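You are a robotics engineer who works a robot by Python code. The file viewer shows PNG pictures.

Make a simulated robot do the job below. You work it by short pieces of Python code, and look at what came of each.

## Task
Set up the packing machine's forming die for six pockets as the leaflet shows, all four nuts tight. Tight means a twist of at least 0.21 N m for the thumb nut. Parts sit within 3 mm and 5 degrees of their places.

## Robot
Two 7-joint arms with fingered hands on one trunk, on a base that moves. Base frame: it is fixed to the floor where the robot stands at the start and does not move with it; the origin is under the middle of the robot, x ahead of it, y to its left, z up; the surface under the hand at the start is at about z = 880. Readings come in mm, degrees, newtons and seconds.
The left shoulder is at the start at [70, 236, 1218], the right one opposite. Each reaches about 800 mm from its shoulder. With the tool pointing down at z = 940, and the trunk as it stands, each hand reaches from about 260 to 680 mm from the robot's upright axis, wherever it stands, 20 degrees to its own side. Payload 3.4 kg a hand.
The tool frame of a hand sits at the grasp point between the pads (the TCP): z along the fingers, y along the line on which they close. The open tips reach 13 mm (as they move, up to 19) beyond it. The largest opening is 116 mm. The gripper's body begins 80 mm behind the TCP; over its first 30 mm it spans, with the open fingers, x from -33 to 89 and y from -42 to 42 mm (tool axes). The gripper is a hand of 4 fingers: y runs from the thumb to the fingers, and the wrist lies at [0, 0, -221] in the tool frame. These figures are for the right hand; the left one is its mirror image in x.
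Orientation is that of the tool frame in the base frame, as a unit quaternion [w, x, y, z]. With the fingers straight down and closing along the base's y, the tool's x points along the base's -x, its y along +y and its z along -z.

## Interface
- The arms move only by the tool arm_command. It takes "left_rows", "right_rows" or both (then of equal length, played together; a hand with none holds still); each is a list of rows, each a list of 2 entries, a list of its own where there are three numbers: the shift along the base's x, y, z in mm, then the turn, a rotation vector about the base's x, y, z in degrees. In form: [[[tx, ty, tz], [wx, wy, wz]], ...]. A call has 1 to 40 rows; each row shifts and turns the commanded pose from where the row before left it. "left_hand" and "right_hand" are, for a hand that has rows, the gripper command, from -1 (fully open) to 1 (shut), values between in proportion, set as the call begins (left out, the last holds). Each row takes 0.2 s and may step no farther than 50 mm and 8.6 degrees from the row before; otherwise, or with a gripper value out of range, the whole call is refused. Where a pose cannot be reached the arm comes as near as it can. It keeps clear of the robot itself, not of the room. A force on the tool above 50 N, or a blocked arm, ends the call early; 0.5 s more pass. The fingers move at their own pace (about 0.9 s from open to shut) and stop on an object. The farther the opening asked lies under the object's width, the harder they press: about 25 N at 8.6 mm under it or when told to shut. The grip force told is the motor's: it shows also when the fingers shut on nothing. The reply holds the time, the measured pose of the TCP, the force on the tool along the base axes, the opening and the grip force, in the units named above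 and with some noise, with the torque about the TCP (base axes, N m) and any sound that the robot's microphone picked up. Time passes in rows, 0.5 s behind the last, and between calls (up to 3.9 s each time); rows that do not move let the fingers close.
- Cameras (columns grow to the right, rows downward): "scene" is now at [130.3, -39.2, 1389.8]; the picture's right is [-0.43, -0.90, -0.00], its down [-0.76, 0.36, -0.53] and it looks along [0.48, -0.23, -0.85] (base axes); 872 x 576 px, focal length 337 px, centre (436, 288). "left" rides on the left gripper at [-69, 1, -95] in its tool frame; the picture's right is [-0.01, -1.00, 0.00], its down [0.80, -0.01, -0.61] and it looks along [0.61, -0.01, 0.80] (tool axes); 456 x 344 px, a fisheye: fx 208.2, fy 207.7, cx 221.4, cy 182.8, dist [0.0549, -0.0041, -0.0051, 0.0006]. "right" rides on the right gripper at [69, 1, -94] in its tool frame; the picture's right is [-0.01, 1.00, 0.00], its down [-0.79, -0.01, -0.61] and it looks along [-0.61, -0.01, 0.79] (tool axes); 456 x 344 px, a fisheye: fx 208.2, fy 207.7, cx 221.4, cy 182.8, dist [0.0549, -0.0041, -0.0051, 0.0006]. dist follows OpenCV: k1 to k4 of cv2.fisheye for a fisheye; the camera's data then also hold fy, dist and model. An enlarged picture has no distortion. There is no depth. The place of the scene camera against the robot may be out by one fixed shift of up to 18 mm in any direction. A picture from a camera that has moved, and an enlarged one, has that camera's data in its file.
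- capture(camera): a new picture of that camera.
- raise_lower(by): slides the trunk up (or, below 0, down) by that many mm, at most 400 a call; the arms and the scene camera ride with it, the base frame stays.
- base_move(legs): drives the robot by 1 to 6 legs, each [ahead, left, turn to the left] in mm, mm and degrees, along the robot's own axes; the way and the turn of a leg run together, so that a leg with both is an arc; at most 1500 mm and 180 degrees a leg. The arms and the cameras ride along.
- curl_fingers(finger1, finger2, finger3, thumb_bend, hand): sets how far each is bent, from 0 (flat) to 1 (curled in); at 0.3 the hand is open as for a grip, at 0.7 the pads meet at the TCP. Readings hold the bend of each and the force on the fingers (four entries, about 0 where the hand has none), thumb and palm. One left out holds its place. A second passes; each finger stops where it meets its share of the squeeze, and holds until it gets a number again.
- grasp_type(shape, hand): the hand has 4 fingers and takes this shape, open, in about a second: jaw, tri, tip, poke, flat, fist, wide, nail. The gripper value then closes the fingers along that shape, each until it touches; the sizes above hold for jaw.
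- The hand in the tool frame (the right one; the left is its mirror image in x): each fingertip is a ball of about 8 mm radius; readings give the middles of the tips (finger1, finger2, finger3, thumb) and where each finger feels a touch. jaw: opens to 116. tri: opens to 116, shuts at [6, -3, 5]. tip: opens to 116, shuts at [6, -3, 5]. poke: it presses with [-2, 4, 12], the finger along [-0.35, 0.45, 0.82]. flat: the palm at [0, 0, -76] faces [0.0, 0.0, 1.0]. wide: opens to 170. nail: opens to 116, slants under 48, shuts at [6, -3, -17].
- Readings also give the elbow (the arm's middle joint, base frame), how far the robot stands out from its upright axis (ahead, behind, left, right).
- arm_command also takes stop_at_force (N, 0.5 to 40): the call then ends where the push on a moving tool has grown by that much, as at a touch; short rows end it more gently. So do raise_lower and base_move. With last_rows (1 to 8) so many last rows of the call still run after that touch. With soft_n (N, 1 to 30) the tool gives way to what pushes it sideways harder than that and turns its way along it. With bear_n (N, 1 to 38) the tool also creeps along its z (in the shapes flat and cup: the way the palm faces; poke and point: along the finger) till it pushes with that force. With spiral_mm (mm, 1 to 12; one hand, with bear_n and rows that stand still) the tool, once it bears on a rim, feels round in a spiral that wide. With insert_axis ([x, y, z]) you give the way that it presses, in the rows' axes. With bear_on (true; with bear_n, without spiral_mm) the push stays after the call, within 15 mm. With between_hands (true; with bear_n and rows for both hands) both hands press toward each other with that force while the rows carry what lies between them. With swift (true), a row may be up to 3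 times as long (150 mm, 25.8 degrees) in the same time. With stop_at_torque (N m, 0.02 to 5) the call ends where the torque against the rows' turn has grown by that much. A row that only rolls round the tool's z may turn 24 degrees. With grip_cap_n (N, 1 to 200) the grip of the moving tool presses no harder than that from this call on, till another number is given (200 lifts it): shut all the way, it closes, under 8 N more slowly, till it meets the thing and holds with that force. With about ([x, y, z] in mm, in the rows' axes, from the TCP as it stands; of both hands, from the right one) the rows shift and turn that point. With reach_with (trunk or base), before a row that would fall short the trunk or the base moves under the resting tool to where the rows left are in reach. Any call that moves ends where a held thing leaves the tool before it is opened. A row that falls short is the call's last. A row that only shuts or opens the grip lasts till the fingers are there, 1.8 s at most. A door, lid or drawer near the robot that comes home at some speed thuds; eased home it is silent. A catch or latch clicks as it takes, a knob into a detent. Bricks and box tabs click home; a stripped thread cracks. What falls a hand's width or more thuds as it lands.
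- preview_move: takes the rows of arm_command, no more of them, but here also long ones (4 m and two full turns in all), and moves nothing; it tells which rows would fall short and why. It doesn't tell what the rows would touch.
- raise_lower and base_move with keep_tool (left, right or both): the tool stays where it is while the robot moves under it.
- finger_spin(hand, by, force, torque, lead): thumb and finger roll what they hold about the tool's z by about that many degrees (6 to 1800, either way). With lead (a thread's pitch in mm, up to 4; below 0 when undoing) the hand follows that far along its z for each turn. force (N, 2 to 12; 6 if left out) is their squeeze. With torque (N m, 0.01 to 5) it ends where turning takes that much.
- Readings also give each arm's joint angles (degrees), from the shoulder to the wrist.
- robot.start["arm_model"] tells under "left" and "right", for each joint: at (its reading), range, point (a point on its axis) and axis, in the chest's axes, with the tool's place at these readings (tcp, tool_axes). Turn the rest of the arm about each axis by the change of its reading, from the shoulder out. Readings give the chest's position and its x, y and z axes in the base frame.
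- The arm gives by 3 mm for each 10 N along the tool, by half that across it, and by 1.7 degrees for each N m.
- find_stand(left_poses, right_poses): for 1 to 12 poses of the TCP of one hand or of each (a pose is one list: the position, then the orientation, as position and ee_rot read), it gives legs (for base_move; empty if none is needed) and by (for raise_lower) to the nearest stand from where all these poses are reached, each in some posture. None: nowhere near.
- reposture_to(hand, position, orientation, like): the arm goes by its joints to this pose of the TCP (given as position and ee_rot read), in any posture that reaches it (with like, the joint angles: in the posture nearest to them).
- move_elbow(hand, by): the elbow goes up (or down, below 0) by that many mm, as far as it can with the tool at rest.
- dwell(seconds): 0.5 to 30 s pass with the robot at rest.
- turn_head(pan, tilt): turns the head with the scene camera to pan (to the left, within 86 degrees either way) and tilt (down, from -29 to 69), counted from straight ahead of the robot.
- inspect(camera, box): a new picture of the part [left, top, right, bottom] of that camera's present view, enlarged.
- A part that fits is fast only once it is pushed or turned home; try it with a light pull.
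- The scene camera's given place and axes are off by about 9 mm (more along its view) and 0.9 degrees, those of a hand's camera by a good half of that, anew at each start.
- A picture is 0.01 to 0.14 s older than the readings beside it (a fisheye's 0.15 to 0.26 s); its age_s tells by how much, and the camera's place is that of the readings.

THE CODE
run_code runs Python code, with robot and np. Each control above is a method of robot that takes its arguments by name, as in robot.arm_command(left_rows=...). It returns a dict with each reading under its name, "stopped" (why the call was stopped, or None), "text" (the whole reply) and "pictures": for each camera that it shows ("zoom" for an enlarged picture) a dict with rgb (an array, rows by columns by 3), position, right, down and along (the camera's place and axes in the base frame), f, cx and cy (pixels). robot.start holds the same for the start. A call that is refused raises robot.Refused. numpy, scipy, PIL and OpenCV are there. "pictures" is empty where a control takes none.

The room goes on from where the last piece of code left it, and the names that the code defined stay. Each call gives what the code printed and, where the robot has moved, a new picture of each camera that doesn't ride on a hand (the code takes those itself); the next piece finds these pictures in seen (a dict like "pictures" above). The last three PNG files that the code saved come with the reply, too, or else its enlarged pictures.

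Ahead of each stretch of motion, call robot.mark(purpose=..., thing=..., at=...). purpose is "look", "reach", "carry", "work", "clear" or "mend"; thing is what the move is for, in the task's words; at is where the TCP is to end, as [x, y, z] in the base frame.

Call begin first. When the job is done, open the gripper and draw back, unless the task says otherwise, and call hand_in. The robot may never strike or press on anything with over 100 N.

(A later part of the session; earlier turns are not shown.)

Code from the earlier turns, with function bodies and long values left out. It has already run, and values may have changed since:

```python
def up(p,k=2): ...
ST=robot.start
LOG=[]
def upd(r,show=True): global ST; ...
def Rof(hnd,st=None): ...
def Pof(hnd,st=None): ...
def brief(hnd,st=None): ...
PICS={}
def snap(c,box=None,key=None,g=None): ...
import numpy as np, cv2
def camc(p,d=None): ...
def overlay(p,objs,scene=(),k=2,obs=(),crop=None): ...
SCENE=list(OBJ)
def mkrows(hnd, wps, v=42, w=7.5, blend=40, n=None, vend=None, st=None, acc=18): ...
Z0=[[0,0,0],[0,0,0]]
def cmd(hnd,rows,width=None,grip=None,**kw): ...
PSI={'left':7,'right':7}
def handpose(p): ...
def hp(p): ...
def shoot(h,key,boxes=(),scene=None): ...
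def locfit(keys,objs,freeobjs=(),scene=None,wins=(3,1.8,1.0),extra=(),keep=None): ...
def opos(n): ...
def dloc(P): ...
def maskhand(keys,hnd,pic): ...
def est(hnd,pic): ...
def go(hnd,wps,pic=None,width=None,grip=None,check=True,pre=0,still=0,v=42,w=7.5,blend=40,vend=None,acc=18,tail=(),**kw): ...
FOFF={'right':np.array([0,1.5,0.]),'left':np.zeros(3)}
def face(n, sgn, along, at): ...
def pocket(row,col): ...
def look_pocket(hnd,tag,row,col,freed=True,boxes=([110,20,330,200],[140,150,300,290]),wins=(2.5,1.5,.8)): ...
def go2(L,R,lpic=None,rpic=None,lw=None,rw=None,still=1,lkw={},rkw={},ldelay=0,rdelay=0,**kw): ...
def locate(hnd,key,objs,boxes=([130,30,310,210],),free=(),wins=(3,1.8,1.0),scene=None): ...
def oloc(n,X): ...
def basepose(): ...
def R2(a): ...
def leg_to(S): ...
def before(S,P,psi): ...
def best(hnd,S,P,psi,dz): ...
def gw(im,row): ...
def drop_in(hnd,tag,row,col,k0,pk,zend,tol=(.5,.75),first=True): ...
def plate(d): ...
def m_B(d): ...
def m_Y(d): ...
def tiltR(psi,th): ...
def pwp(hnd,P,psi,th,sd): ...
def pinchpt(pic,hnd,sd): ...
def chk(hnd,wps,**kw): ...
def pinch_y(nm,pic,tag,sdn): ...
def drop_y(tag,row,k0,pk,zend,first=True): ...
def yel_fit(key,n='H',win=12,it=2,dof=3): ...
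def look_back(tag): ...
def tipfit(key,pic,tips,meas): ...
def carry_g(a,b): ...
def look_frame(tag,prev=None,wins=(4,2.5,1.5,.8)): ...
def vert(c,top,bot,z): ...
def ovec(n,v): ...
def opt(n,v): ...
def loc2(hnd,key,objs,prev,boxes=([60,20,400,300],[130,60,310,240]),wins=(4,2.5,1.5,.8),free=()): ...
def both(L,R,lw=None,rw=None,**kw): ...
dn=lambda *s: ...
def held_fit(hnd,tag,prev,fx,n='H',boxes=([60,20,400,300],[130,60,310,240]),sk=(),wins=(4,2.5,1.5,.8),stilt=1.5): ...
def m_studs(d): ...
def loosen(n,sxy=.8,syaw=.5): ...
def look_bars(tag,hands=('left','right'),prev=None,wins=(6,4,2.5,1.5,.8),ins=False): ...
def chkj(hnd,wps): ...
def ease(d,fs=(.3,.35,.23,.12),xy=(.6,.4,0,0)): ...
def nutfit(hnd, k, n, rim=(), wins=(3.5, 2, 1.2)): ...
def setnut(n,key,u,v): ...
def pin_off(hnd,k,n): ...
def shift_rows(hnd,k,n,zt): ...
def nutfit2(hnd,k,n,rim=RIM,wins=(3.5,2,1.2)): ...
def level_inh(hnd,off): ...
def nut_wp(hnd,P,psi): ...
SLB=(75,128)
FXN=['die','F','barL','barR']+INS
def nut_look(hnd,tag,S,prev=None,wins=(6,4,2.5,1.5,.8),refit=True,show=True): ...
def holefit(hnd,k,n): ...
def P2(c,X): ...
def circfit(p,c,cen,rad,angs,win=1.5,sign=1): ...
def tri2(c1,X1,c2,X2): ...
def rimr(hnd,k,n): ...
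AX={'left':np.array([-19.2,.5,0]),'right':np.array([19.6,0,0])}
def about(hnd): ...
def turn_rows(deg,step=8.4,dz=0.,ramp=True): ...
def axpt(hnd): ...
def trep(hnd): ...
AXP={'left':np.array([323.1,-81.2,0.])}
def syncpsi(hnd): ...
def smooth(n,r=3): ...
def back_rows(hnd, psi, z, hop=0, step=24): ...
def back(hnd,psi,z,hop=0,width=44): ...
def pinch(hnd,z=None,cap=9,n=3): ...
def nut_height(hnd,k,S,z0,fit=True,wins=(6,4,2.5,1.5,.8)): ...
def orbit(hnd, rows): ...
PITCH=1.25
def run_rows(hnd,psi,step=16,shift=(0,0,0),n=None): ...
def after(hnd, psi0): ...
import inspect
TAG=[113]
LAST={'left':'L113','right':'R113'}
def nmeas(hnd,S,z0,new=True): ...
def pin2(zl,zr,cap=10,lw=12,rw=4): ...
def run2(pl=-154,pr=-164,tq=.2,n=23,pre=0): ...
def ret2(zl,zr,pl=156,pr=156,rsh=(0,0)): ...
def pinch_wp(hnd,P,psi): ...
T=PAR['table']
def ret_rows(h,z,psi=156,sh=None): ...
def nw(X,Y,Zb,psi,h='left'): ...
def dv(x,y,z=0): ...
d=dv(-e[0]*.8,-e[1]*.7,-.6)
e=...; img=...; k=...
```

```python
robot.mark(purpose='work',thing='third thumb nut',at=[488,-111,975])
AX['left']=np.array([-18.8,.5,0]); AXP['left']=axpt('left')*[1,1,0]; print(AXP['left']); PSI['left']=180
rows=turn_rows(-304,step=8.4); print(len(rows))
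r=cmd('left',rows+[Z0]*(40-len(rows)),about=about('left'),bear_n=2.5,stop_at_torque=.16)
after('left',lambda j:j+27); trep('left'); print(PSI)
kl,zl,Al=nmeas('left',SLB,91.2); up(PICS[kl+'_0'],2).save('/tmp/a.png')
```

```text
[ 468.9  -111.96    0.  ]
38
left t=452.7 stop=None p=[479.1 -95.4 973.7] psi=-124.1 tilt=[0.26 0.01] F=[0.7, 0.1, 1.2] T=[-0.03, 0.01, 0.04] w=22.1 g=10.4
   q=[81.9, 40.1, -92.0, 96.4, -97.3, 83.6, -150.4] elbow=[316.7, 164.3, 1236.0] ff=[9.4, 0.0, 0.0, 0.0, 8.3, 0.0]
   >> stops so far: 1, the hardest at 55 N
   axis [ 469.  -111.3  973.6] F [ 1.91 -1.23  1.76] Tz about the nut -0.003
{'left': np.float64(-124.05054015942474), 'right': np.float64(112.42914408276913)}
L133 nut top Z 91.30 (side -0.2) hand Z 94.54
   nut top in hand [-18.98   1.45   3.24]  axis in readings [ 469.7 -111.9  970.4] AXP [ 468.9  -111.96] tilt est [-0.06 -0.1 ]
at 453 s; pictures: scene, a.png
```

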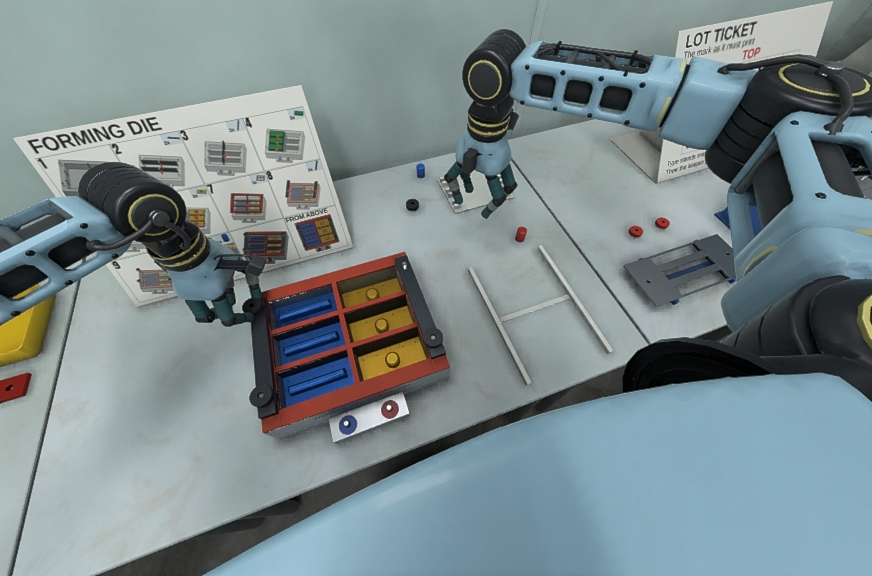

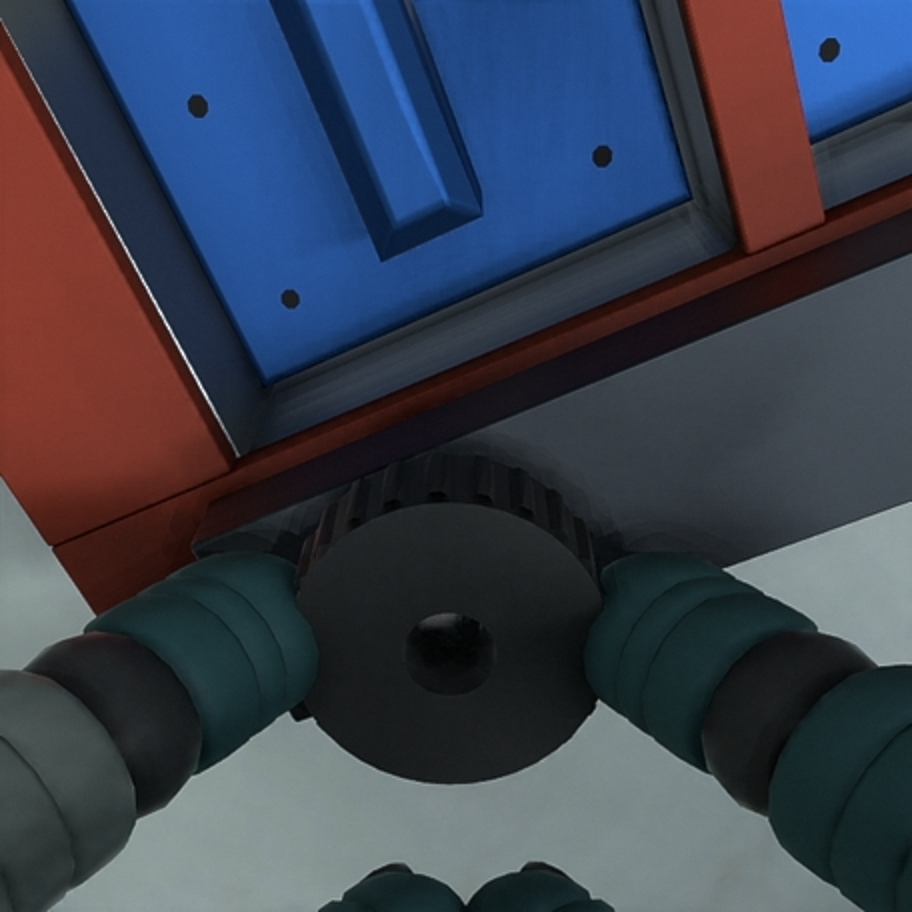

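```python
AXP['left']=np.array([469.3,-111.7,0]); AX['left']=np.array([-19.2,.5,0])
JM={'left':lambda j:j+27,'right':lambda j:-j-20}
ZOFF={'left':879.1,'right':878.9}
def cyc_back(h,S,top,psi,hop=3):
    z=max(top+3.6,91.6)+ZOFF[h]
    r=cmd(h,[Z0]+orbit(h,back_rows(h,psi,z,hop=hop))+[Z0]*2,width=44,swift=True); after(h,JM[h]); trep(h)
    if r['stopped']: raise RuntimeError('stopped')
    k,zt,A=nmeas(h,S,top); ZOFF[h]=Pof(h)[2]-dloc(handpose(PICS[k])[0])[2]
    A=A-Rof(h).apply([0,FOFF[h][1]-AX[h][1],0]); AXP[h]=(.5*AXP[h]+.5*A)*[1,1,0]
    return zt
def cyc_pinch(h,top,cap=10,n=3):
    z=max(top+3.4,91.2)+ZOFF[h]; e=AXP[h]-axpt(h); e[2]=z-axpt(h)[2]
    if np.hypot(*e[:2])<.7: e[:2]=0
    if abs(e[2])<.5: e[2]=0
    r=cmd(h,[[(e*.7).tolist(),[0,0,0]]]+[Z0]*(n-1),width=(12 if cap<12 else 6) if h=='left' else (4 if cap<12 else 0),grip_cap_n=cap); trep(h)
def cyc_run(h,psi,tq=.2,pre=0,n=23):
    r=cmd(h,[Z0]*pre+run_rows(h,psi,n=n),swift=True,stop_at_torque=tq); after(h,JM[h]); trep(h)
    if r['stopped']: raise RuntimeError('stopped')
top=91.3
for i in range(2):
    top=cyc_back('left',SLB,top,188); cyc_pinch('left',top); cyc_run('left',-134); top-=1.12
up(snap('left',[150,60,290,200]),1).save('/tmp/a.png')
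```

```text
left t=457.7 stop=None p=[ 488.8 -108.   972.6] psi=-172.2 tilt=[0. 0.] F=[-1.0, -0.1, 0.0] T=[0.03, 0.0, 0.0] w=45.2 g=0.2
   q=[69.5, 35.9, -76.0, 92.5, -106.6, 92.1, 159.0] elbow=[312.2, 147.9, 1194.9] ff=[0.0, 0.0, 0.1, 0.0, 0.0, 0.0]
   >> stops so far: 1, the hardest at 55 N
   axis [ 469.8 -111.1  972.6] F [ 0.01 -0.4   0.01] Tz about the nut -0.008
L134 nut top Z 91.30 (side -0.0) hand Z 93.83
   nut top in hand [-19.38   1.68   2.56]  axis in readings [ 469.8 -112.3  970. ] AXP [ 469.3 -111.7] tilt est [-0.06  0.06]
left t=459.1 stop=None p=[ 489.2 -108.6  973.1] psi=-172.3 tilt=[-0.11 -0.01] F=[-0.1, 0.9, 0.0] T=[-0.02, 0.01, -0.04] w=20.7 g=9.3
   q=[69.5, 35.7, -76.1, 92.4, -106.6, 92.1, 158.9] elbow=[314.5, 146.4, 1189.5] ff=[9.6, 0.1, 0.0, 0.0, 10.4, 0.1]
   >> stops so far: 1, the hardest at 55 N
   axis [ 470.2 -111.7  973.1] F [-0.58  0.26  0.09] Tz about the nut -0.033
left t=464.4 stop=None p=[483.2 -97.  972.4] psi=-133.9 tilt=[ 0.04 -0.11] F=[1.9, 1.0, 2.8] T=[-0.06, 0.04, 0.05] w=20.8 g=10.0
   q=[81.9, 39.4, -92.4, 95.3, -97.3, 83.0, -160.4] elbow=[319.5, 158.0, 1234.8] ff=[10.4, 0.1, 0.1, 0.1, 10.3, 0.0]
   >> stops so far: 1, the hardest at 55 N
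   axis [ 470.2 -111.2  972.4] F [1.9 1.  2.8] Tz about the nut 0.036
left t=469.5 stop=None p=[ 487.6 -109.4  971.8] psi=-171.5 tilt=[0. 0.] F=[-0.6, -0.2, -0.8] T=[-0.01, -0.01, 0.01] w=44.3 g=0.0
   q=[71.0, 36.1, -77.5, 92.8, -105.3, 91.5, 160.2] elbow=[316.4, 146.7, 1195.6] ff=[0.0, 0.1, 0.1, 0.1, 0.0, 0.0]
   >> stops so far: 1, the hardest at 55 N
   axis [ 468.7 -112.7  971.8] F [ 0.48 -0.18 -0.01] Tz about the nut 0.005
L135 nut top Z 90.18 (side -0.0) hand Z 92.77
   nut top in hand [-19.04   0.03   2.64]  axis in readings [ 468.8 -112.2  969.2] AXP [ 469.53 -111.8 ] tilt est [-0.1   0.12]
left t=470.8 stop=None p=[ 487.5 -109.   971.8] psi=-171.6 tilt=[ 0.01 -0.11] F=[-1.1, 0.1, 0.4] T=[0.0, -0.06, -0.05] w=21.4 g=10.1
   q=[71.0, 36.2, -77.6, 92.8, -105.3, 91.5, 160.0] elbow=[316.4, 146.7, 1195.6] ff=[8.8, 0.0, 0.0, 0.0, 9.0, 0.0]
   >> stops so far: 1, the hardest at 55 N
   axis [ 468.6 -112.3  971.8] F [-0.69  0.47 -0.26] Tz about the nut -0.039
left t=476.0 stop=None p=[482.5 -97.1 970.8] psi=-134.2 tilt=[0.17 0.19] F=[2.4, -0.4, 0.5] T=[0.02, -0.05, 0.08] w=21.4 g=10.2
   q=[81.5, 39.4, -91.6, 95.4, -97.4, 83.7, -160.9] elbow=[315.2, 158.5, 1228.0] ff=[9.7, 0.1, 0.0, 0.0, 7.7, 0.1]
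   >> stops so far: 1, the hardest at 55 N
   axis [ 469.5 -111.2  970.8] F [ 2.4 -0.4  0.5] Tz about the nut 0.041
at 476 s; pictures: scene, a.png
```

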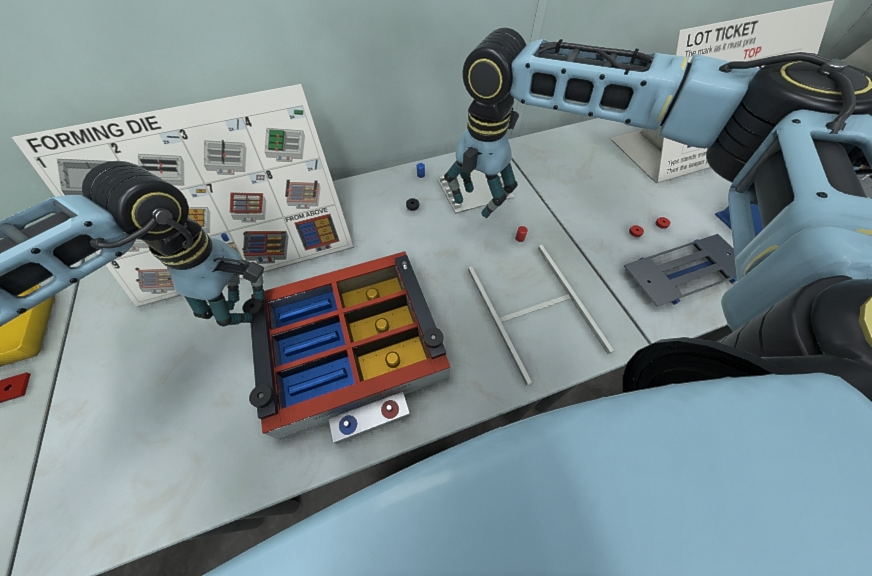

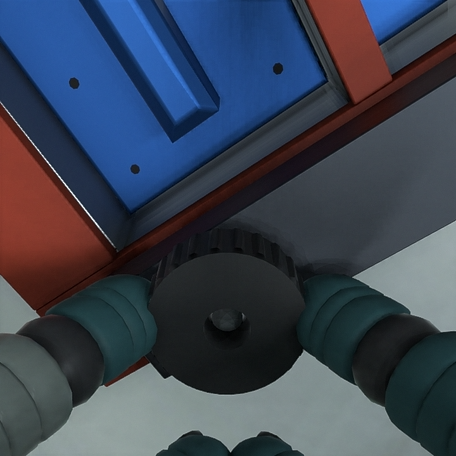

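```python
top=cyc_back('left',SLB,top,188); cyc_pinch('left',top); cyc_run('left',-134); top-=1.12
top=cyc_back('left',SLB,top,188); print(top)
```

```text
left t=480.9 stop=None p=[ 487.5 -108.2  972.2] psi=-172.1 tilt=[0. 0.] F=[-0.3, 0.2, -0.5] T=[-0.01, 0.02, -0.03] w=44.2 g=0.1
   q=[70.9, 36.1, -77.6, 92.7, -105.4, 91.4, 159.6] elbow=[316.6, 146.0, 1194.0] ff=[0.0, 0.1, 0.1, 0.0, 0.0, 0.1]
   >> stops so far: 1, the hardest at 55 N
   axis [ 468.6 -111.3  972.2] F [ 0.    0.17 -0.06] Tz about the nut -0.027
L136 nut top Z 88.76 (side -0.0) hand Z 93.10
   nut top in hand [-17.87   0.08   4.41]  axis in readings [ 469.8 -110.7  967.8] AXP [ 469.12 -111.82] tilt est [-0.34  0.17]
left t=482.3 stop=None p=[ 488.4 -109.1  969.4] psi=-172.3 tilt=[-0.23 -0.02] F=[0.1, 0.8, 0.0] T=[0.03, 0.0, -0.05] w=22.6 g=9.7
   q=[70.8, 36.1, -77.7, 92.6, -105.5, 91.2, 159.4] elbow=[314.8, 146.5, 1194.9] ff=[8.6, 0.0, 0.0, 0.1, 9.2, 0.1]
   >> stops so far: 1, the hardest at 55 N
   axis [ 469.4 -112.2  969.4] F [-0.6   0.41  0.15] Tz about the nut -0.040
left t=487.4 stop=None p=[481.5 -97.9 970.5] psi=-133.3 tilt=[0.17 0.2 ] F=[1.0, 1.4, 0.3] T=[0.02, 0.01, 0.05] w=22.6 g=9.8
   q=[81.8, 39.2, -92.4, 95.1, -97.2, 83.1, -159.8] elbow=[318.5, 161.2, 1233.5] ff=[9.0, 0.1, 0.1, 0.0, 9.0, 0.0]
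   >> stops so far: 1, the hardest at 55 N
   axis [ 468.7 -112.2  970.5] F [1.  1.4 0.3] Tz about the nut 0.054
left t=492.3 stop=None p=[ 489.8 -107.8  969.4] psi=-172.4 tilt=[-0.11 -0.01] F=[-0.5, -0.2, 0.4] T=[-0.02, -0.01, 0.0] w=44.7 g=0.0
   q=[71.6, 36.3, -78.8, 92.5, -104.8, 90.5, 159.2] elbow=[316.7, 147.8, 1195.8] ff=[0.0, 0.0, 0.1, 0.1, 0.0, 0.0]
   >> stops so far: 1, the hardest at 55 N
   axis [ 470.8 -110.8  969.4] F [-0.14  0.08  0.32] Tz about the nut 0.002
L137 nut top Z 87.94 (side -0.0) hand Z 90.10
   nut top in hand [-19.31   1.63   2.22]  axis in readings [ 470.9 -112.   967.2] AXP [ 469.44 -111.08] tilt est [-0.13  0.15]
87.93999999999862
at 492 s; pictures: scene, 1245_zoom.png, 1246_zoom.png, 1247_zoom.png
```

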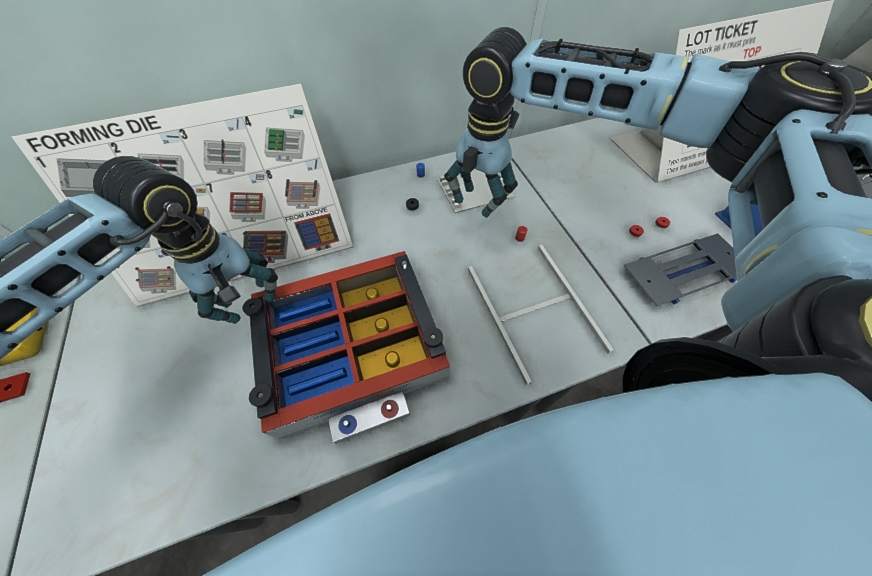

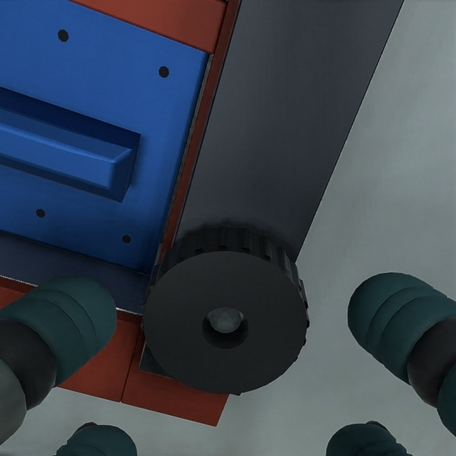

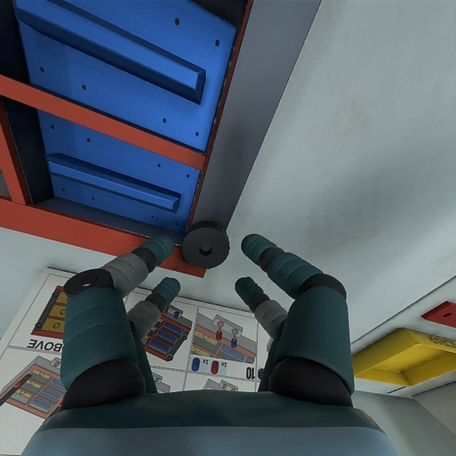

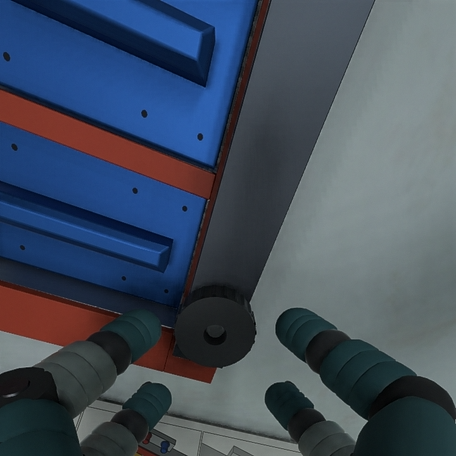

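```python
robot.mark(purpose='work',thing='third thumb nut (tighten)',at=[483,-97,970])
cyc_pinch('left',88.9,cap=20,n=4)
def tight_rows(h,psi,fast=190,slow=5.):
    deg=abs(psi-syncpsi(h)); st=[]
    for s in [5,10]+[14]*int(max(0,(fast-45))//14)+[12,10,8]: st.append(s)
    while sum(st)<deg-slow: st.append(slow)
    st.append(deg-sum(st))
    return orbit(h,[[[0,0,-s*PITCH/360*.8],[0,0,-s]] for s in st])
rows=tight_rows('left',-138); print(len(rows))
r=cmd('left',rows[:40],swift=True,stop_at_torque=.36); after('left',JM['left']); trep('left'); print(ST['left_touch'])
```

```text
left t=493.5 stop=None p=[ 488.9 -108.3  970.1] psi=-172.4 tilt=[-0.11 -0.01] F=[0.5, -1.0, -0.3] T=[-0.04, -0.05, 0.0] w=21.3 g=20.0
   q=[71.6, 36.3, -78.8, 92.6, -104.8, 90.5, 159.1] elbow=[316.7, 147.8, 1195.8] ff=[19.2, 0.0, 0.0, 0.0, 18.7, 0.0]
   >> stops so far: 1, the hardest at 55 N
   axis [ 469.9 -111.3  970.1] F [-0.47 -0.02  0.32] Tz about the nut 0.001
44
left t=503.7 stop=None p=[480.7 -94.8 970.2] psi=-121.7 tilt=[0.26 0.01] F=[-0.3, -0.8, 0.7] T=[0.0, -0.01, 0.3] w=18.5 g=19.4
   q=[82.5, 40.1, -93.2, 96.2, -96.9, 82.8, -148.0] elbow=[317.3, 164.5, 1233.5] ff=[20.8, 0.0, 0.0, 0.0, 20.5, 0.0]
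   >> stops so far: 1, the hardest at 55 N
   axis [ 471.  -111.4  970.1] F [-0.3 -0.8  0.7] Tz about the nut 0.297
[[-19.1, 13.8, 3.7], None, None, [-19.3, -14.5, 3.3]]
at 504 s; pictures: scene
```

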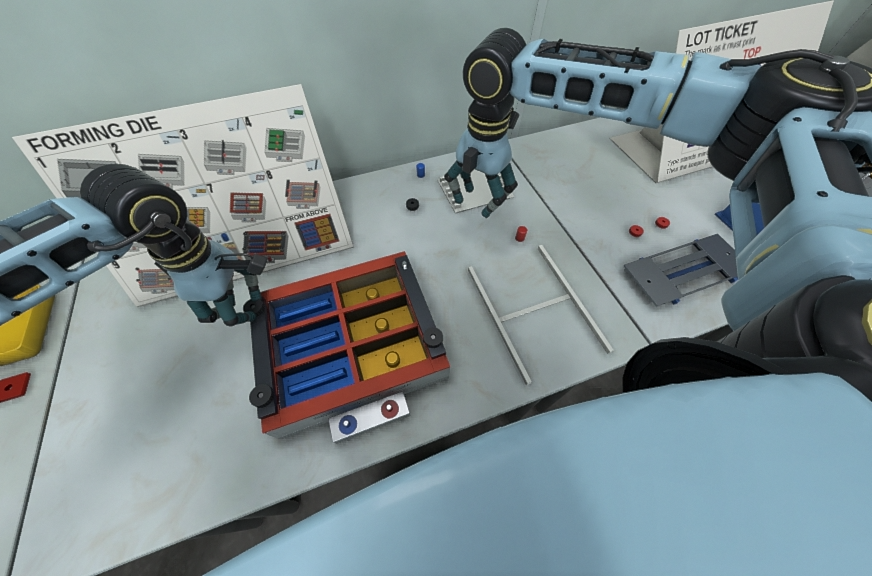

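```python
r=cmd('left',turn_rows(-10,step=3.4,ramp=False)+[Z0]*2,about=about('left'),stop_at_torque=.12); after('left',JM['left']); trep('left')
kl,zl,Al=nmeas('left',SLB,86.8)
S1=(24.5,-230,7); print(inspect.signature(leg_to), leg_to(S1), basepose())
```

```text
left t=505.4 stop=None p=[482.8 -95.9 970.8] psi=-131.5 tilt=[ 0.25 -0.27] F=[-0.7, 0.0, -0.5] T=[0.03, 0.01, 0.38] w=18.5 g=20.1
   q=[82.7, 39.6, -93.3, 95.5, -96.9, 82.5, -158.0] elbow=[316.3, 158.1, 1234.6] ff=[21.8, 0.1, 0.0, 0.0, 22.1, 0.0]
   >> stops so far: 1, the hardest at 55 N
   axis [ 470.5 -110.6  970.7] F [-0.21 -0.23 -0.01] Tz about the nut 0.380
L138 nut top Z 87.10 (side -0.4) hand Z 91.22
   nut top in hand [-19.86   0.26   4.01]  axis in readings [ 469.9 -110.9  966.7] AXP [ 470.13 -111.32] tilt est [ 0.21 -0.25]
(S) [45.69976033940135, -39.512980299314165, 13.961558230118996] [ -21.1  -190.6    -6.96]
at 505 s; pictures: scene, 1254_zoom.png, 1255_zoom.png, 1256_zoom.png
```

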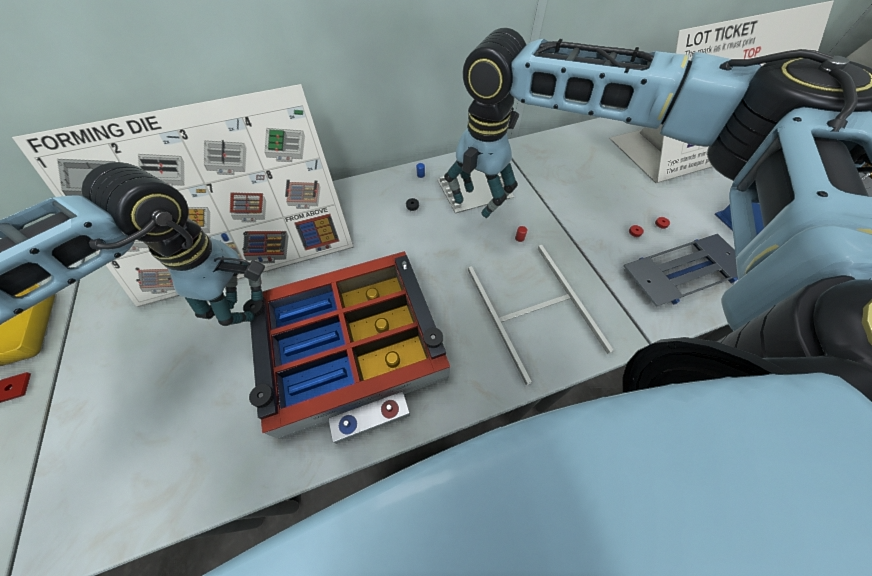

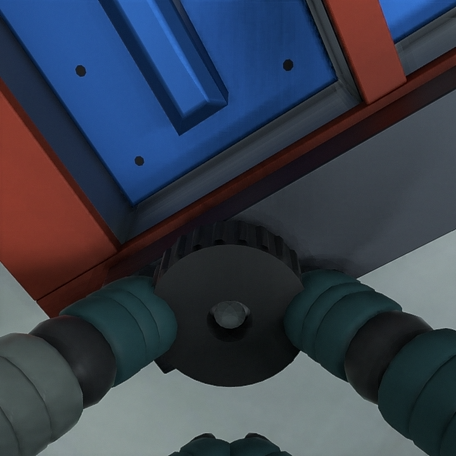

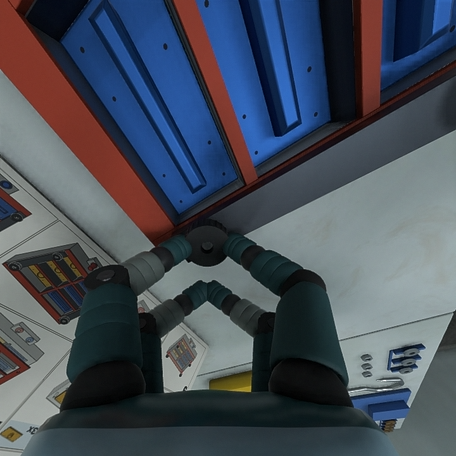

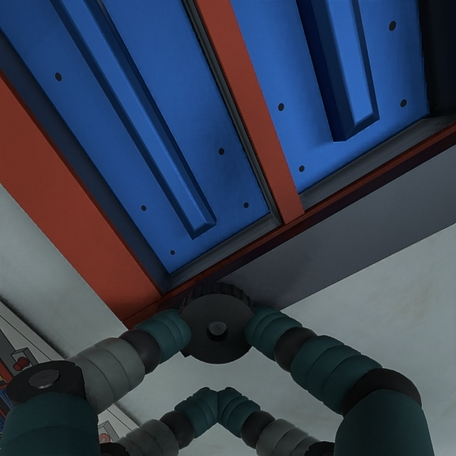

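```python
P0=Pof('left'); robot.mark(purpose='clear',thing='third thumb nut',at=[365,35,1025])
r=go('left',[(P0[0],P0[1],P0[2]+32,-129,0,0),(365,35,1025,-70,0,0)],width=60,pre=2,v=35,blend=25,acc=12)
B0=basepose()
robot.mark(purpose='reach',thing='fourth thumb nut',at=[595,-470,895])
r=upd(robot.base_move(legs=[leg_to(S1)])); print(r['stopped'],r['robot x, y, heading']); brief('left'); brief('right')
PSI['right']+=14; PSI['left']+=14; syncpsi('right'); syncpsi('left'); print(PSI)
```

```text
left t=509.4 stop=None p=[ 363.8   34.4 1025.2] psi=-70.7 tilt=[-0.23 -0.12] F=[-0.2, 0.5, 0.9] T=[-0.01, 0.0, 0.03] w=60.3 g=0.1
   q=[84.1, 78.5, -87.9, 132.3, -93.6, 87.6, -100.0] elbow=[187.8, 286.9, 1258.5] ff=[0.0, 0.1, 0.0, 0.0, 0.0, 0.0]
   >> stops so far: 1, the hardest at 55 N
None [26.9, -229.5, 7.1]
left t=511.4 stop=None p=[ 344.7   82.4 1024.4] psi=-56.7 tilt=[-0.16 -0.3 ] F=[0.1, -0.4, 0.3] T=[0.0, -0.02, 0.01] w=60.3 g=0.1
   q=[84.1, 78.4, -87.9, 132.3, -93.5, 87.7, -99.9] elbow=[112.8, 285.1, 1258.7] ff=[0.0, 0.0, 0.0, 0.0, 0.0, 0.1]
right t=511.4 stop=None p=[ 563.4 -450.9 1007.6] psi=126.5 tilt=[-0.1   0.05] F=[-0.1, 0.3, 0.8] T=[0.02, -0.01, 0.01] w=42.0 g=0.1
   q=[87.7, 55.5, -93.1, 92.4, 88.4, -85.0, -172.4] elbow=[323.3, -636.3, 1258.3] ff=[0.1, 0.0, 0.1, 0.1, 0.1, 0.0]
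{'left': np.float64(-56.71792689226006), 'right': np.float64(126.51115959006933)}
at 511 s; pictures: scene
```

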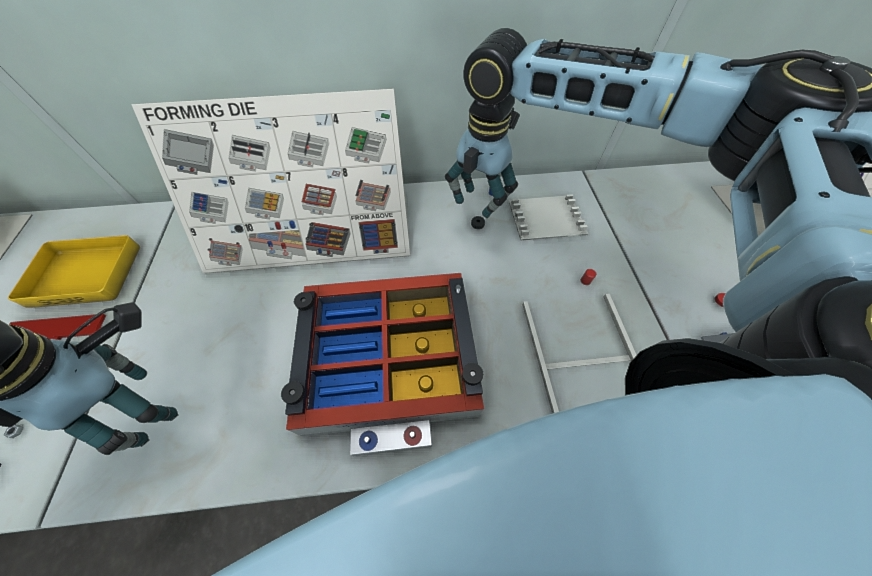

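```python
TAG[0]+=1; k='R%d'%TAG[0]
nb=opos('nutBR')
h=loc2('right',k,FXN,None,boxes=([60,0,400,280],[100,120,300,300]),wins=(10,7,4,2.5,1.5,.8)); LAST['right']=k
print(h,Pof('right'),dloc(h[:3]))
uv=P2(camc(PICS[k]),nb+[0,0,6])[0]; print(uv)
snap('right',[uv[0]-45,uv[1]-45,uv[0]+45,uv[1]+45],key=k+'_n'); 
up(PICS[k],3).save('/tmp/a.png'); overlay(PICS[k+'_0'],FXN+['nutBR','capB'],SCENE).save('/tmp/b.png'); overlay(PICS[k+'_n'],['nutBR'],SCENE).save('/tmp/c.png')
```

```text
[ 565.85 -449.88 1006.11  126.4    -0.2     0.05] [ 563.4 -450.9 1007.6] [ 234.98 -184.77  127.69]
[196.1   68.71]
at 511 s; pictures: a.png, b.png, c.png
```

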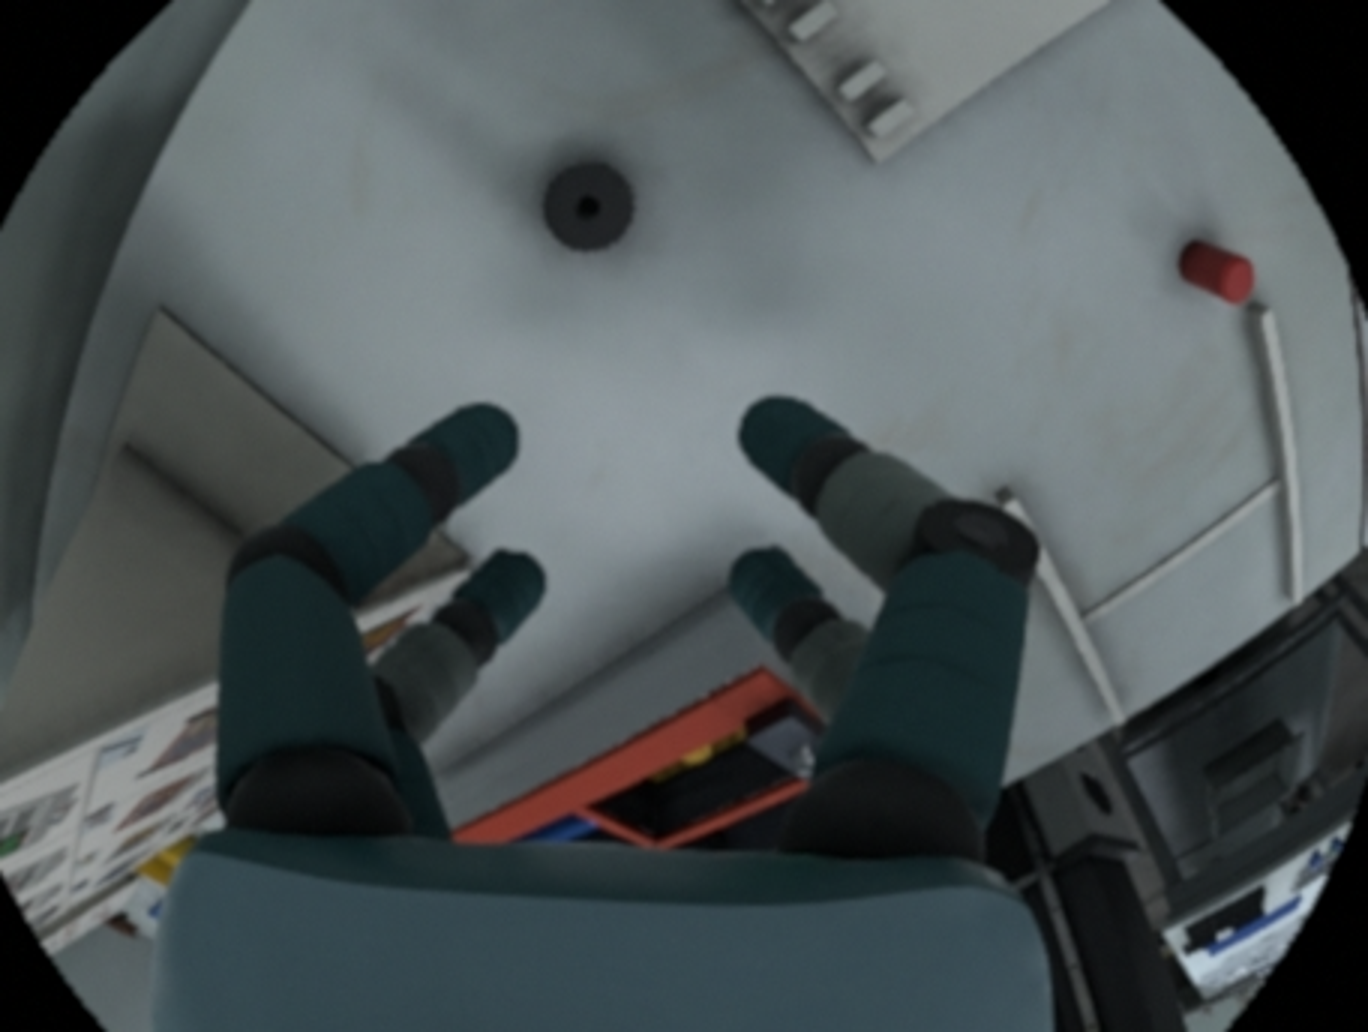

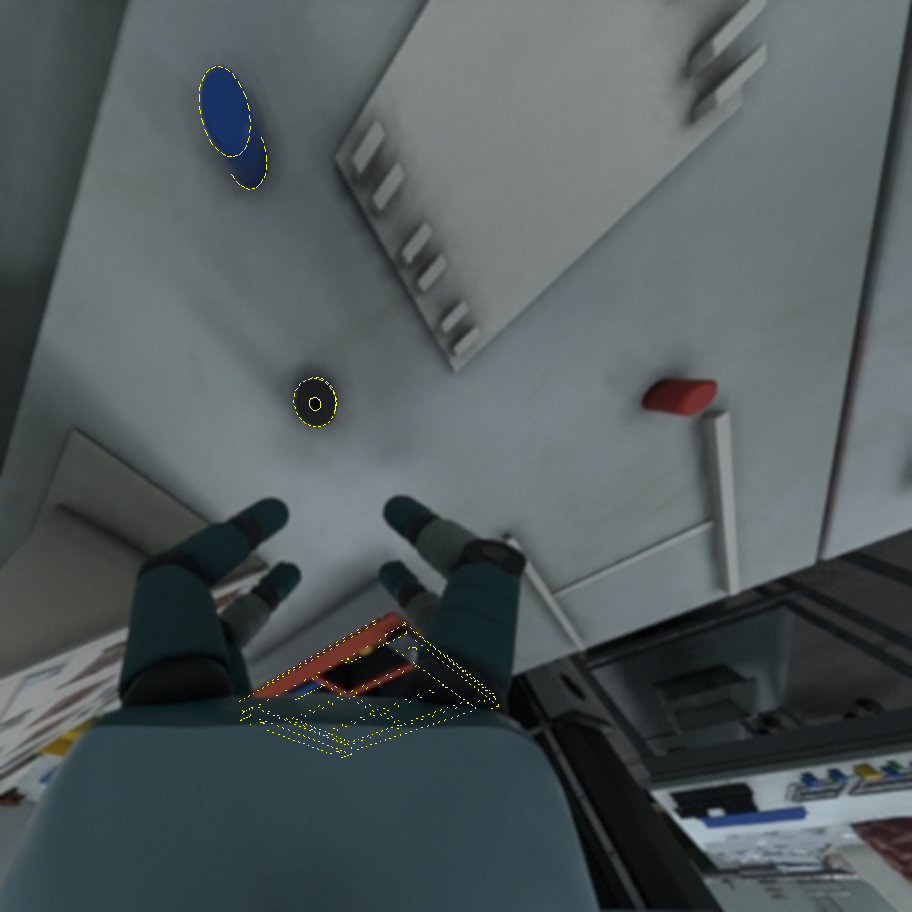

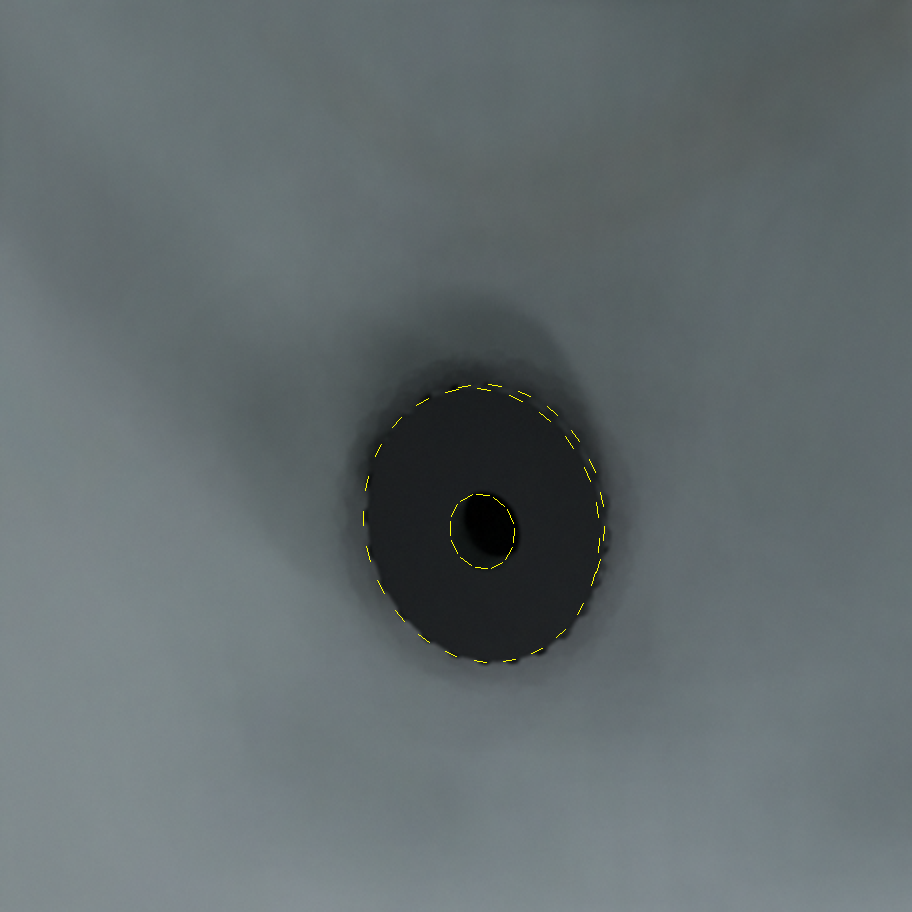

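```python
k=LAST['right']; O,sd=locfit([k,k+'_0',k+'_n'],FXN+['nutBR','capB'],['nutBR'],wins=(3,1.5,.8),scene=SCENE); nb=opos('nutBR'); print(dloc(nb),hp(PICS[k]))
psiN=112
W=np.array(pinch_wp('right',[nb[0],nb[1],T+27],psiN))
robot.mark(purpose='reach',thing='fourth thumb nut',at=[float(W[0]),float(W[1]),float(W[2]-10)])
wps=[(W[0],W[1],T+65,psiN,0,0),tuple(W)]
rows=mkrows('right',wps,v=25,acc=10,blend=25,st=est('right',k)); t=robot.preview_move(right_rows=rows)['text']; print(len(rows),t[:200])
assert 'every row' in t
r=upd(robot.grasp_type(shape='tip',hand='right')); brief('right')
r=cmd('right',rows+[Z0]*2,width=42); PSI['right']=psiN; syncpsi('right')
def near_look(h,n,objs=(),free=()):
    TAG[0]+=1; k=h[0].upper()+str(TAG[0])
    ks=shoot(h,k,[[150,60,290,200],[60,20,400,300],[110,10,340,220]]); carry_g(LAST[h],k); LAST[h]=k; maskhand(ks,h,k)
    O,sd=locfit(ks,FXN+[n]+list(objs),list(free),wins=(5,3,2,1.2,.8),scene=SCENE); print(k,hp(PICS[k]),dloc(hp(PICS[k])[:3]),'reading',Pof(h))
    print(n,'vs pinch',pin_off(h,k,n)); return k,O
k,O=near_look('right','nutBR')
overlay(PICS[k+'_1'],FXN+['nutBR'],SCENE,obs=O).save('/tmp/b.png'); overlay(PICS[k+'_0'],['nutBR'],SCENE,obs=O).save('/tmp/a.png')
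```

```text
[ 284.01 -205.85    0.  ] [ 565.7  -449.77 1006.18  126.6    -0.18   -0.04]
7 every row is in reach
right fingertips at the last pose, as now bent (base frame): [[582.0, -491.0, 902.0], [568.0, -456.0, 902.0], [622.0, -434.0, 902.0], [637.0, -468.0, 902.0]]
right t=512.3 stop=None p=[ 563.9 -450.9 1007.3] psi=126.5 tilt=[-0.1   0.05] F=[-0.1, 0.7, -0.7] T=[-0.01, 0.03, 0.03] w=115.4 g=0.1
   q=[87.7, 55.4, -93.1, 92.3, 88.4, -85.0, -172.4] elbow=[323.3, -636.3, 1258.3] ff=[0.0, 0.0, 0.0, 0.1, 0.1, 0.1]
right t=514.2 stop=None p=[ 601.6 -460.1  907.3] psi=111.8 tilt=[0.16 0.03] F=[0.2, -0.2, 0.4] T=[-0.02, -0.02, 0.02] w=42.0 g=0.0
   q=[76.6, 46.3, -94.1, 73.3, 85.1, -73.8, -166.7] elbow=[346.1, -609.8, 1217.3] ff=[0.1, 0.0, 0.1, 0.0, 0.1, 0.1]
   >> stops so far: 1, the hardest at 55 N
R140 [ 604.73 -460.65  906.82  111.77    0.16   -0.1 ] [ 275.22 -187.68   28.39] reading [ 601.6 -460.1  907.3]
nutBR vs pinch [ 1.07  0.84 28.35]
at 514 s; pictures: scene, b.png, a.png
```

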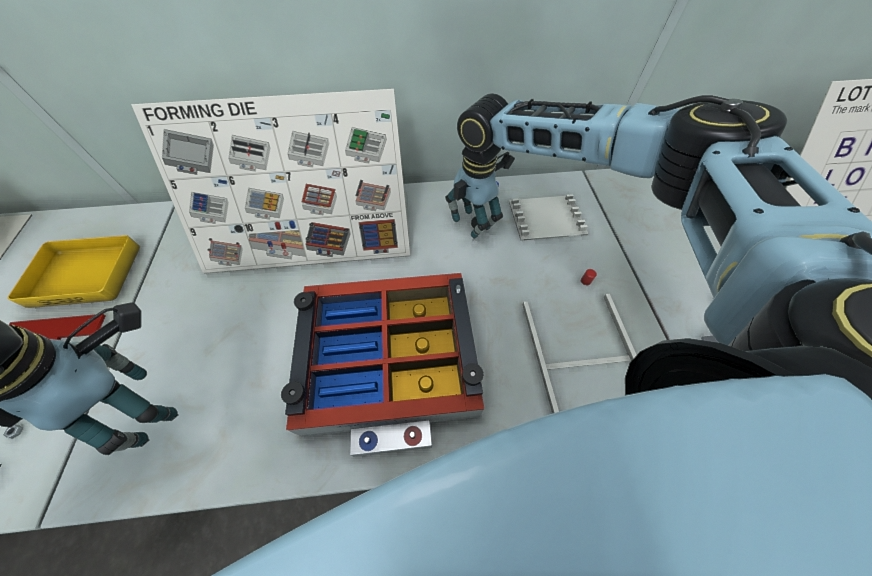

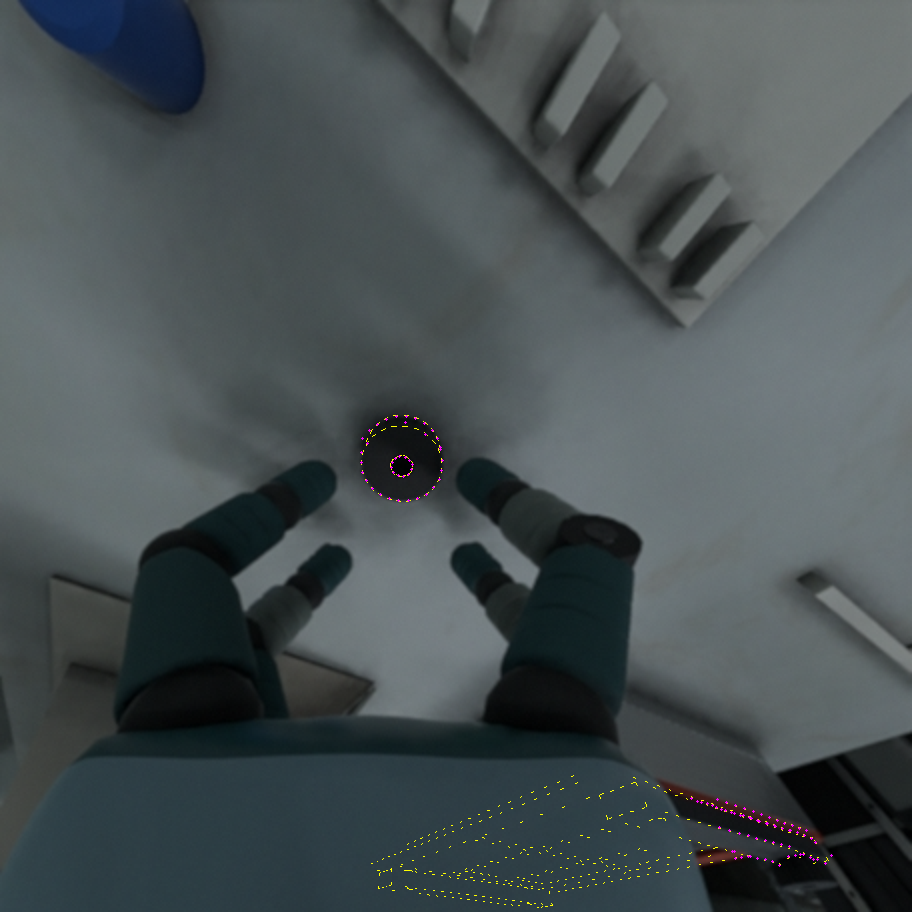

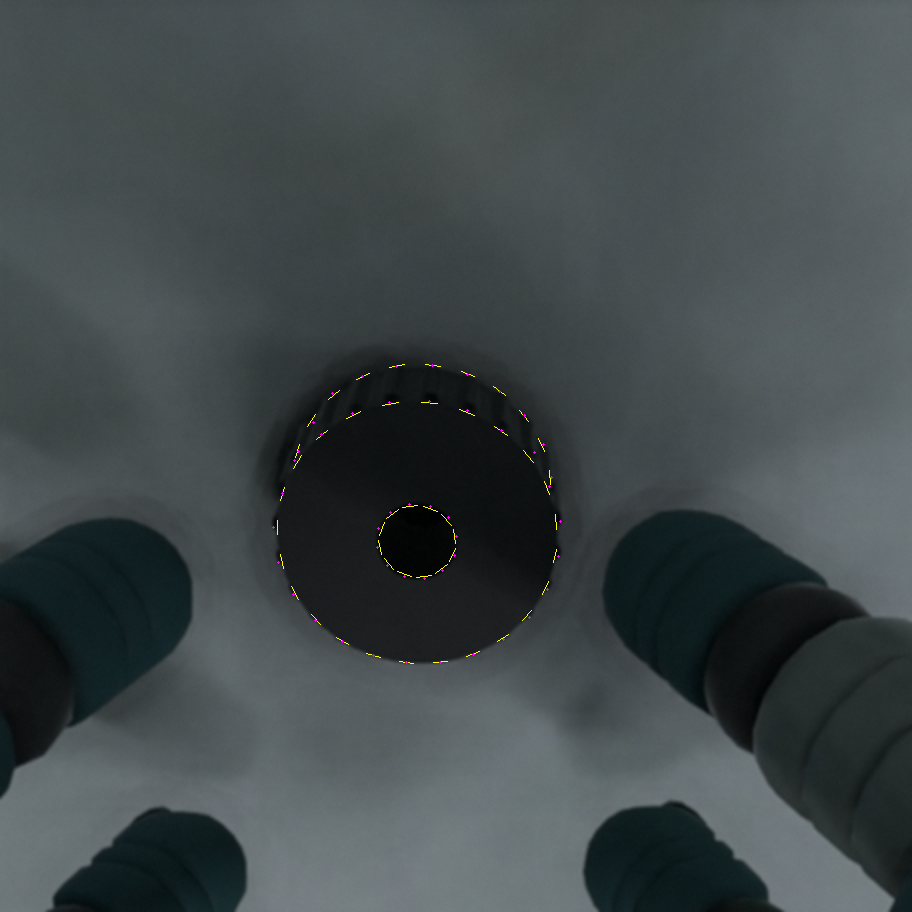

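```python
k=LAST['right']
rows=shift_rows('right',k,'nutBR',16.6)[:4]
r=cmd('right',rows+[Z0],stop_at_force=3)
k,O=near_look('right','nutBR')
e=pin_off('right',k,'nutBR')
if abs(e[0])<1.2 and abs(e[1])<2.5 and 15<e[2]<18:
    r=cmd('right',[Z0]*3,width=12,grip_cap_n=10)
    k,O=near_look('right','nutBR',free=['nutBR']); print(ST['right_touch'])
overlay(PICS[k+'_0'],['nutBR'],SCENE,obs=O).save('/tmp/a.png')
```

```text
right [ 1.07  0.84 28.35]
right t=515.6 stop=None p=[ 602.1 -463.7  895.8] psi=111.8 tilt=[0.16 0.03] F=[0.0, -0.2, 0.1] T=[-0.03, 0.0, 0.01] w=42.6 g=0.0
   q=[75.3, 46.0, -94.2, 72.2, 84.7, -72.5, -167.2] elbow=[342.1, -606.8, 1212.5] ff=[0.1, 0.1, 0.0, 0.0, 0.0, 0.0]
   >> stops so far: 1, the hardest at 55 N
R141 [ 604.25 -463.22  894.48  111.79    0.09   -0.18] [ 275.25 -190.3    16.05] reading [ 602.1 -463.7  895.8]
nutBR vs pinch [-1.19 -0.58 16.04]
right t=516.9 stop=None p=[ 602.1 -463.8  896.1] psi=111.8 tilt=[ 0.19 -0.13] F=[0.1, -0.6, 0.1] T=[0.02, -0.02, 0.01] w=22.6 g=10.2
   q=[75.3, 46.0, -94.2, 72.3, 84.7, -72.5, -167.2] elbow=[346.2, -603.9, 1209.7] ff=[9.7, 0.1, 0.0, 0.0, 9.6, 0.1]
   >> stops so far: 1, the hardest at 55 N
R142 [ 603.37 -462.93  894.57  111.83    0.1    -0.15] [ 274.34 -190.19   16.15] reading [ 602.1 -463.8  896.1]
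nutBR vs pinch [-1.99 -1.15 16.13]
[[20.4, 13.8, 3.4], None, None, [17.1, -14.3, 4.3]]
at 517 s; pictures: scene, a.png
```

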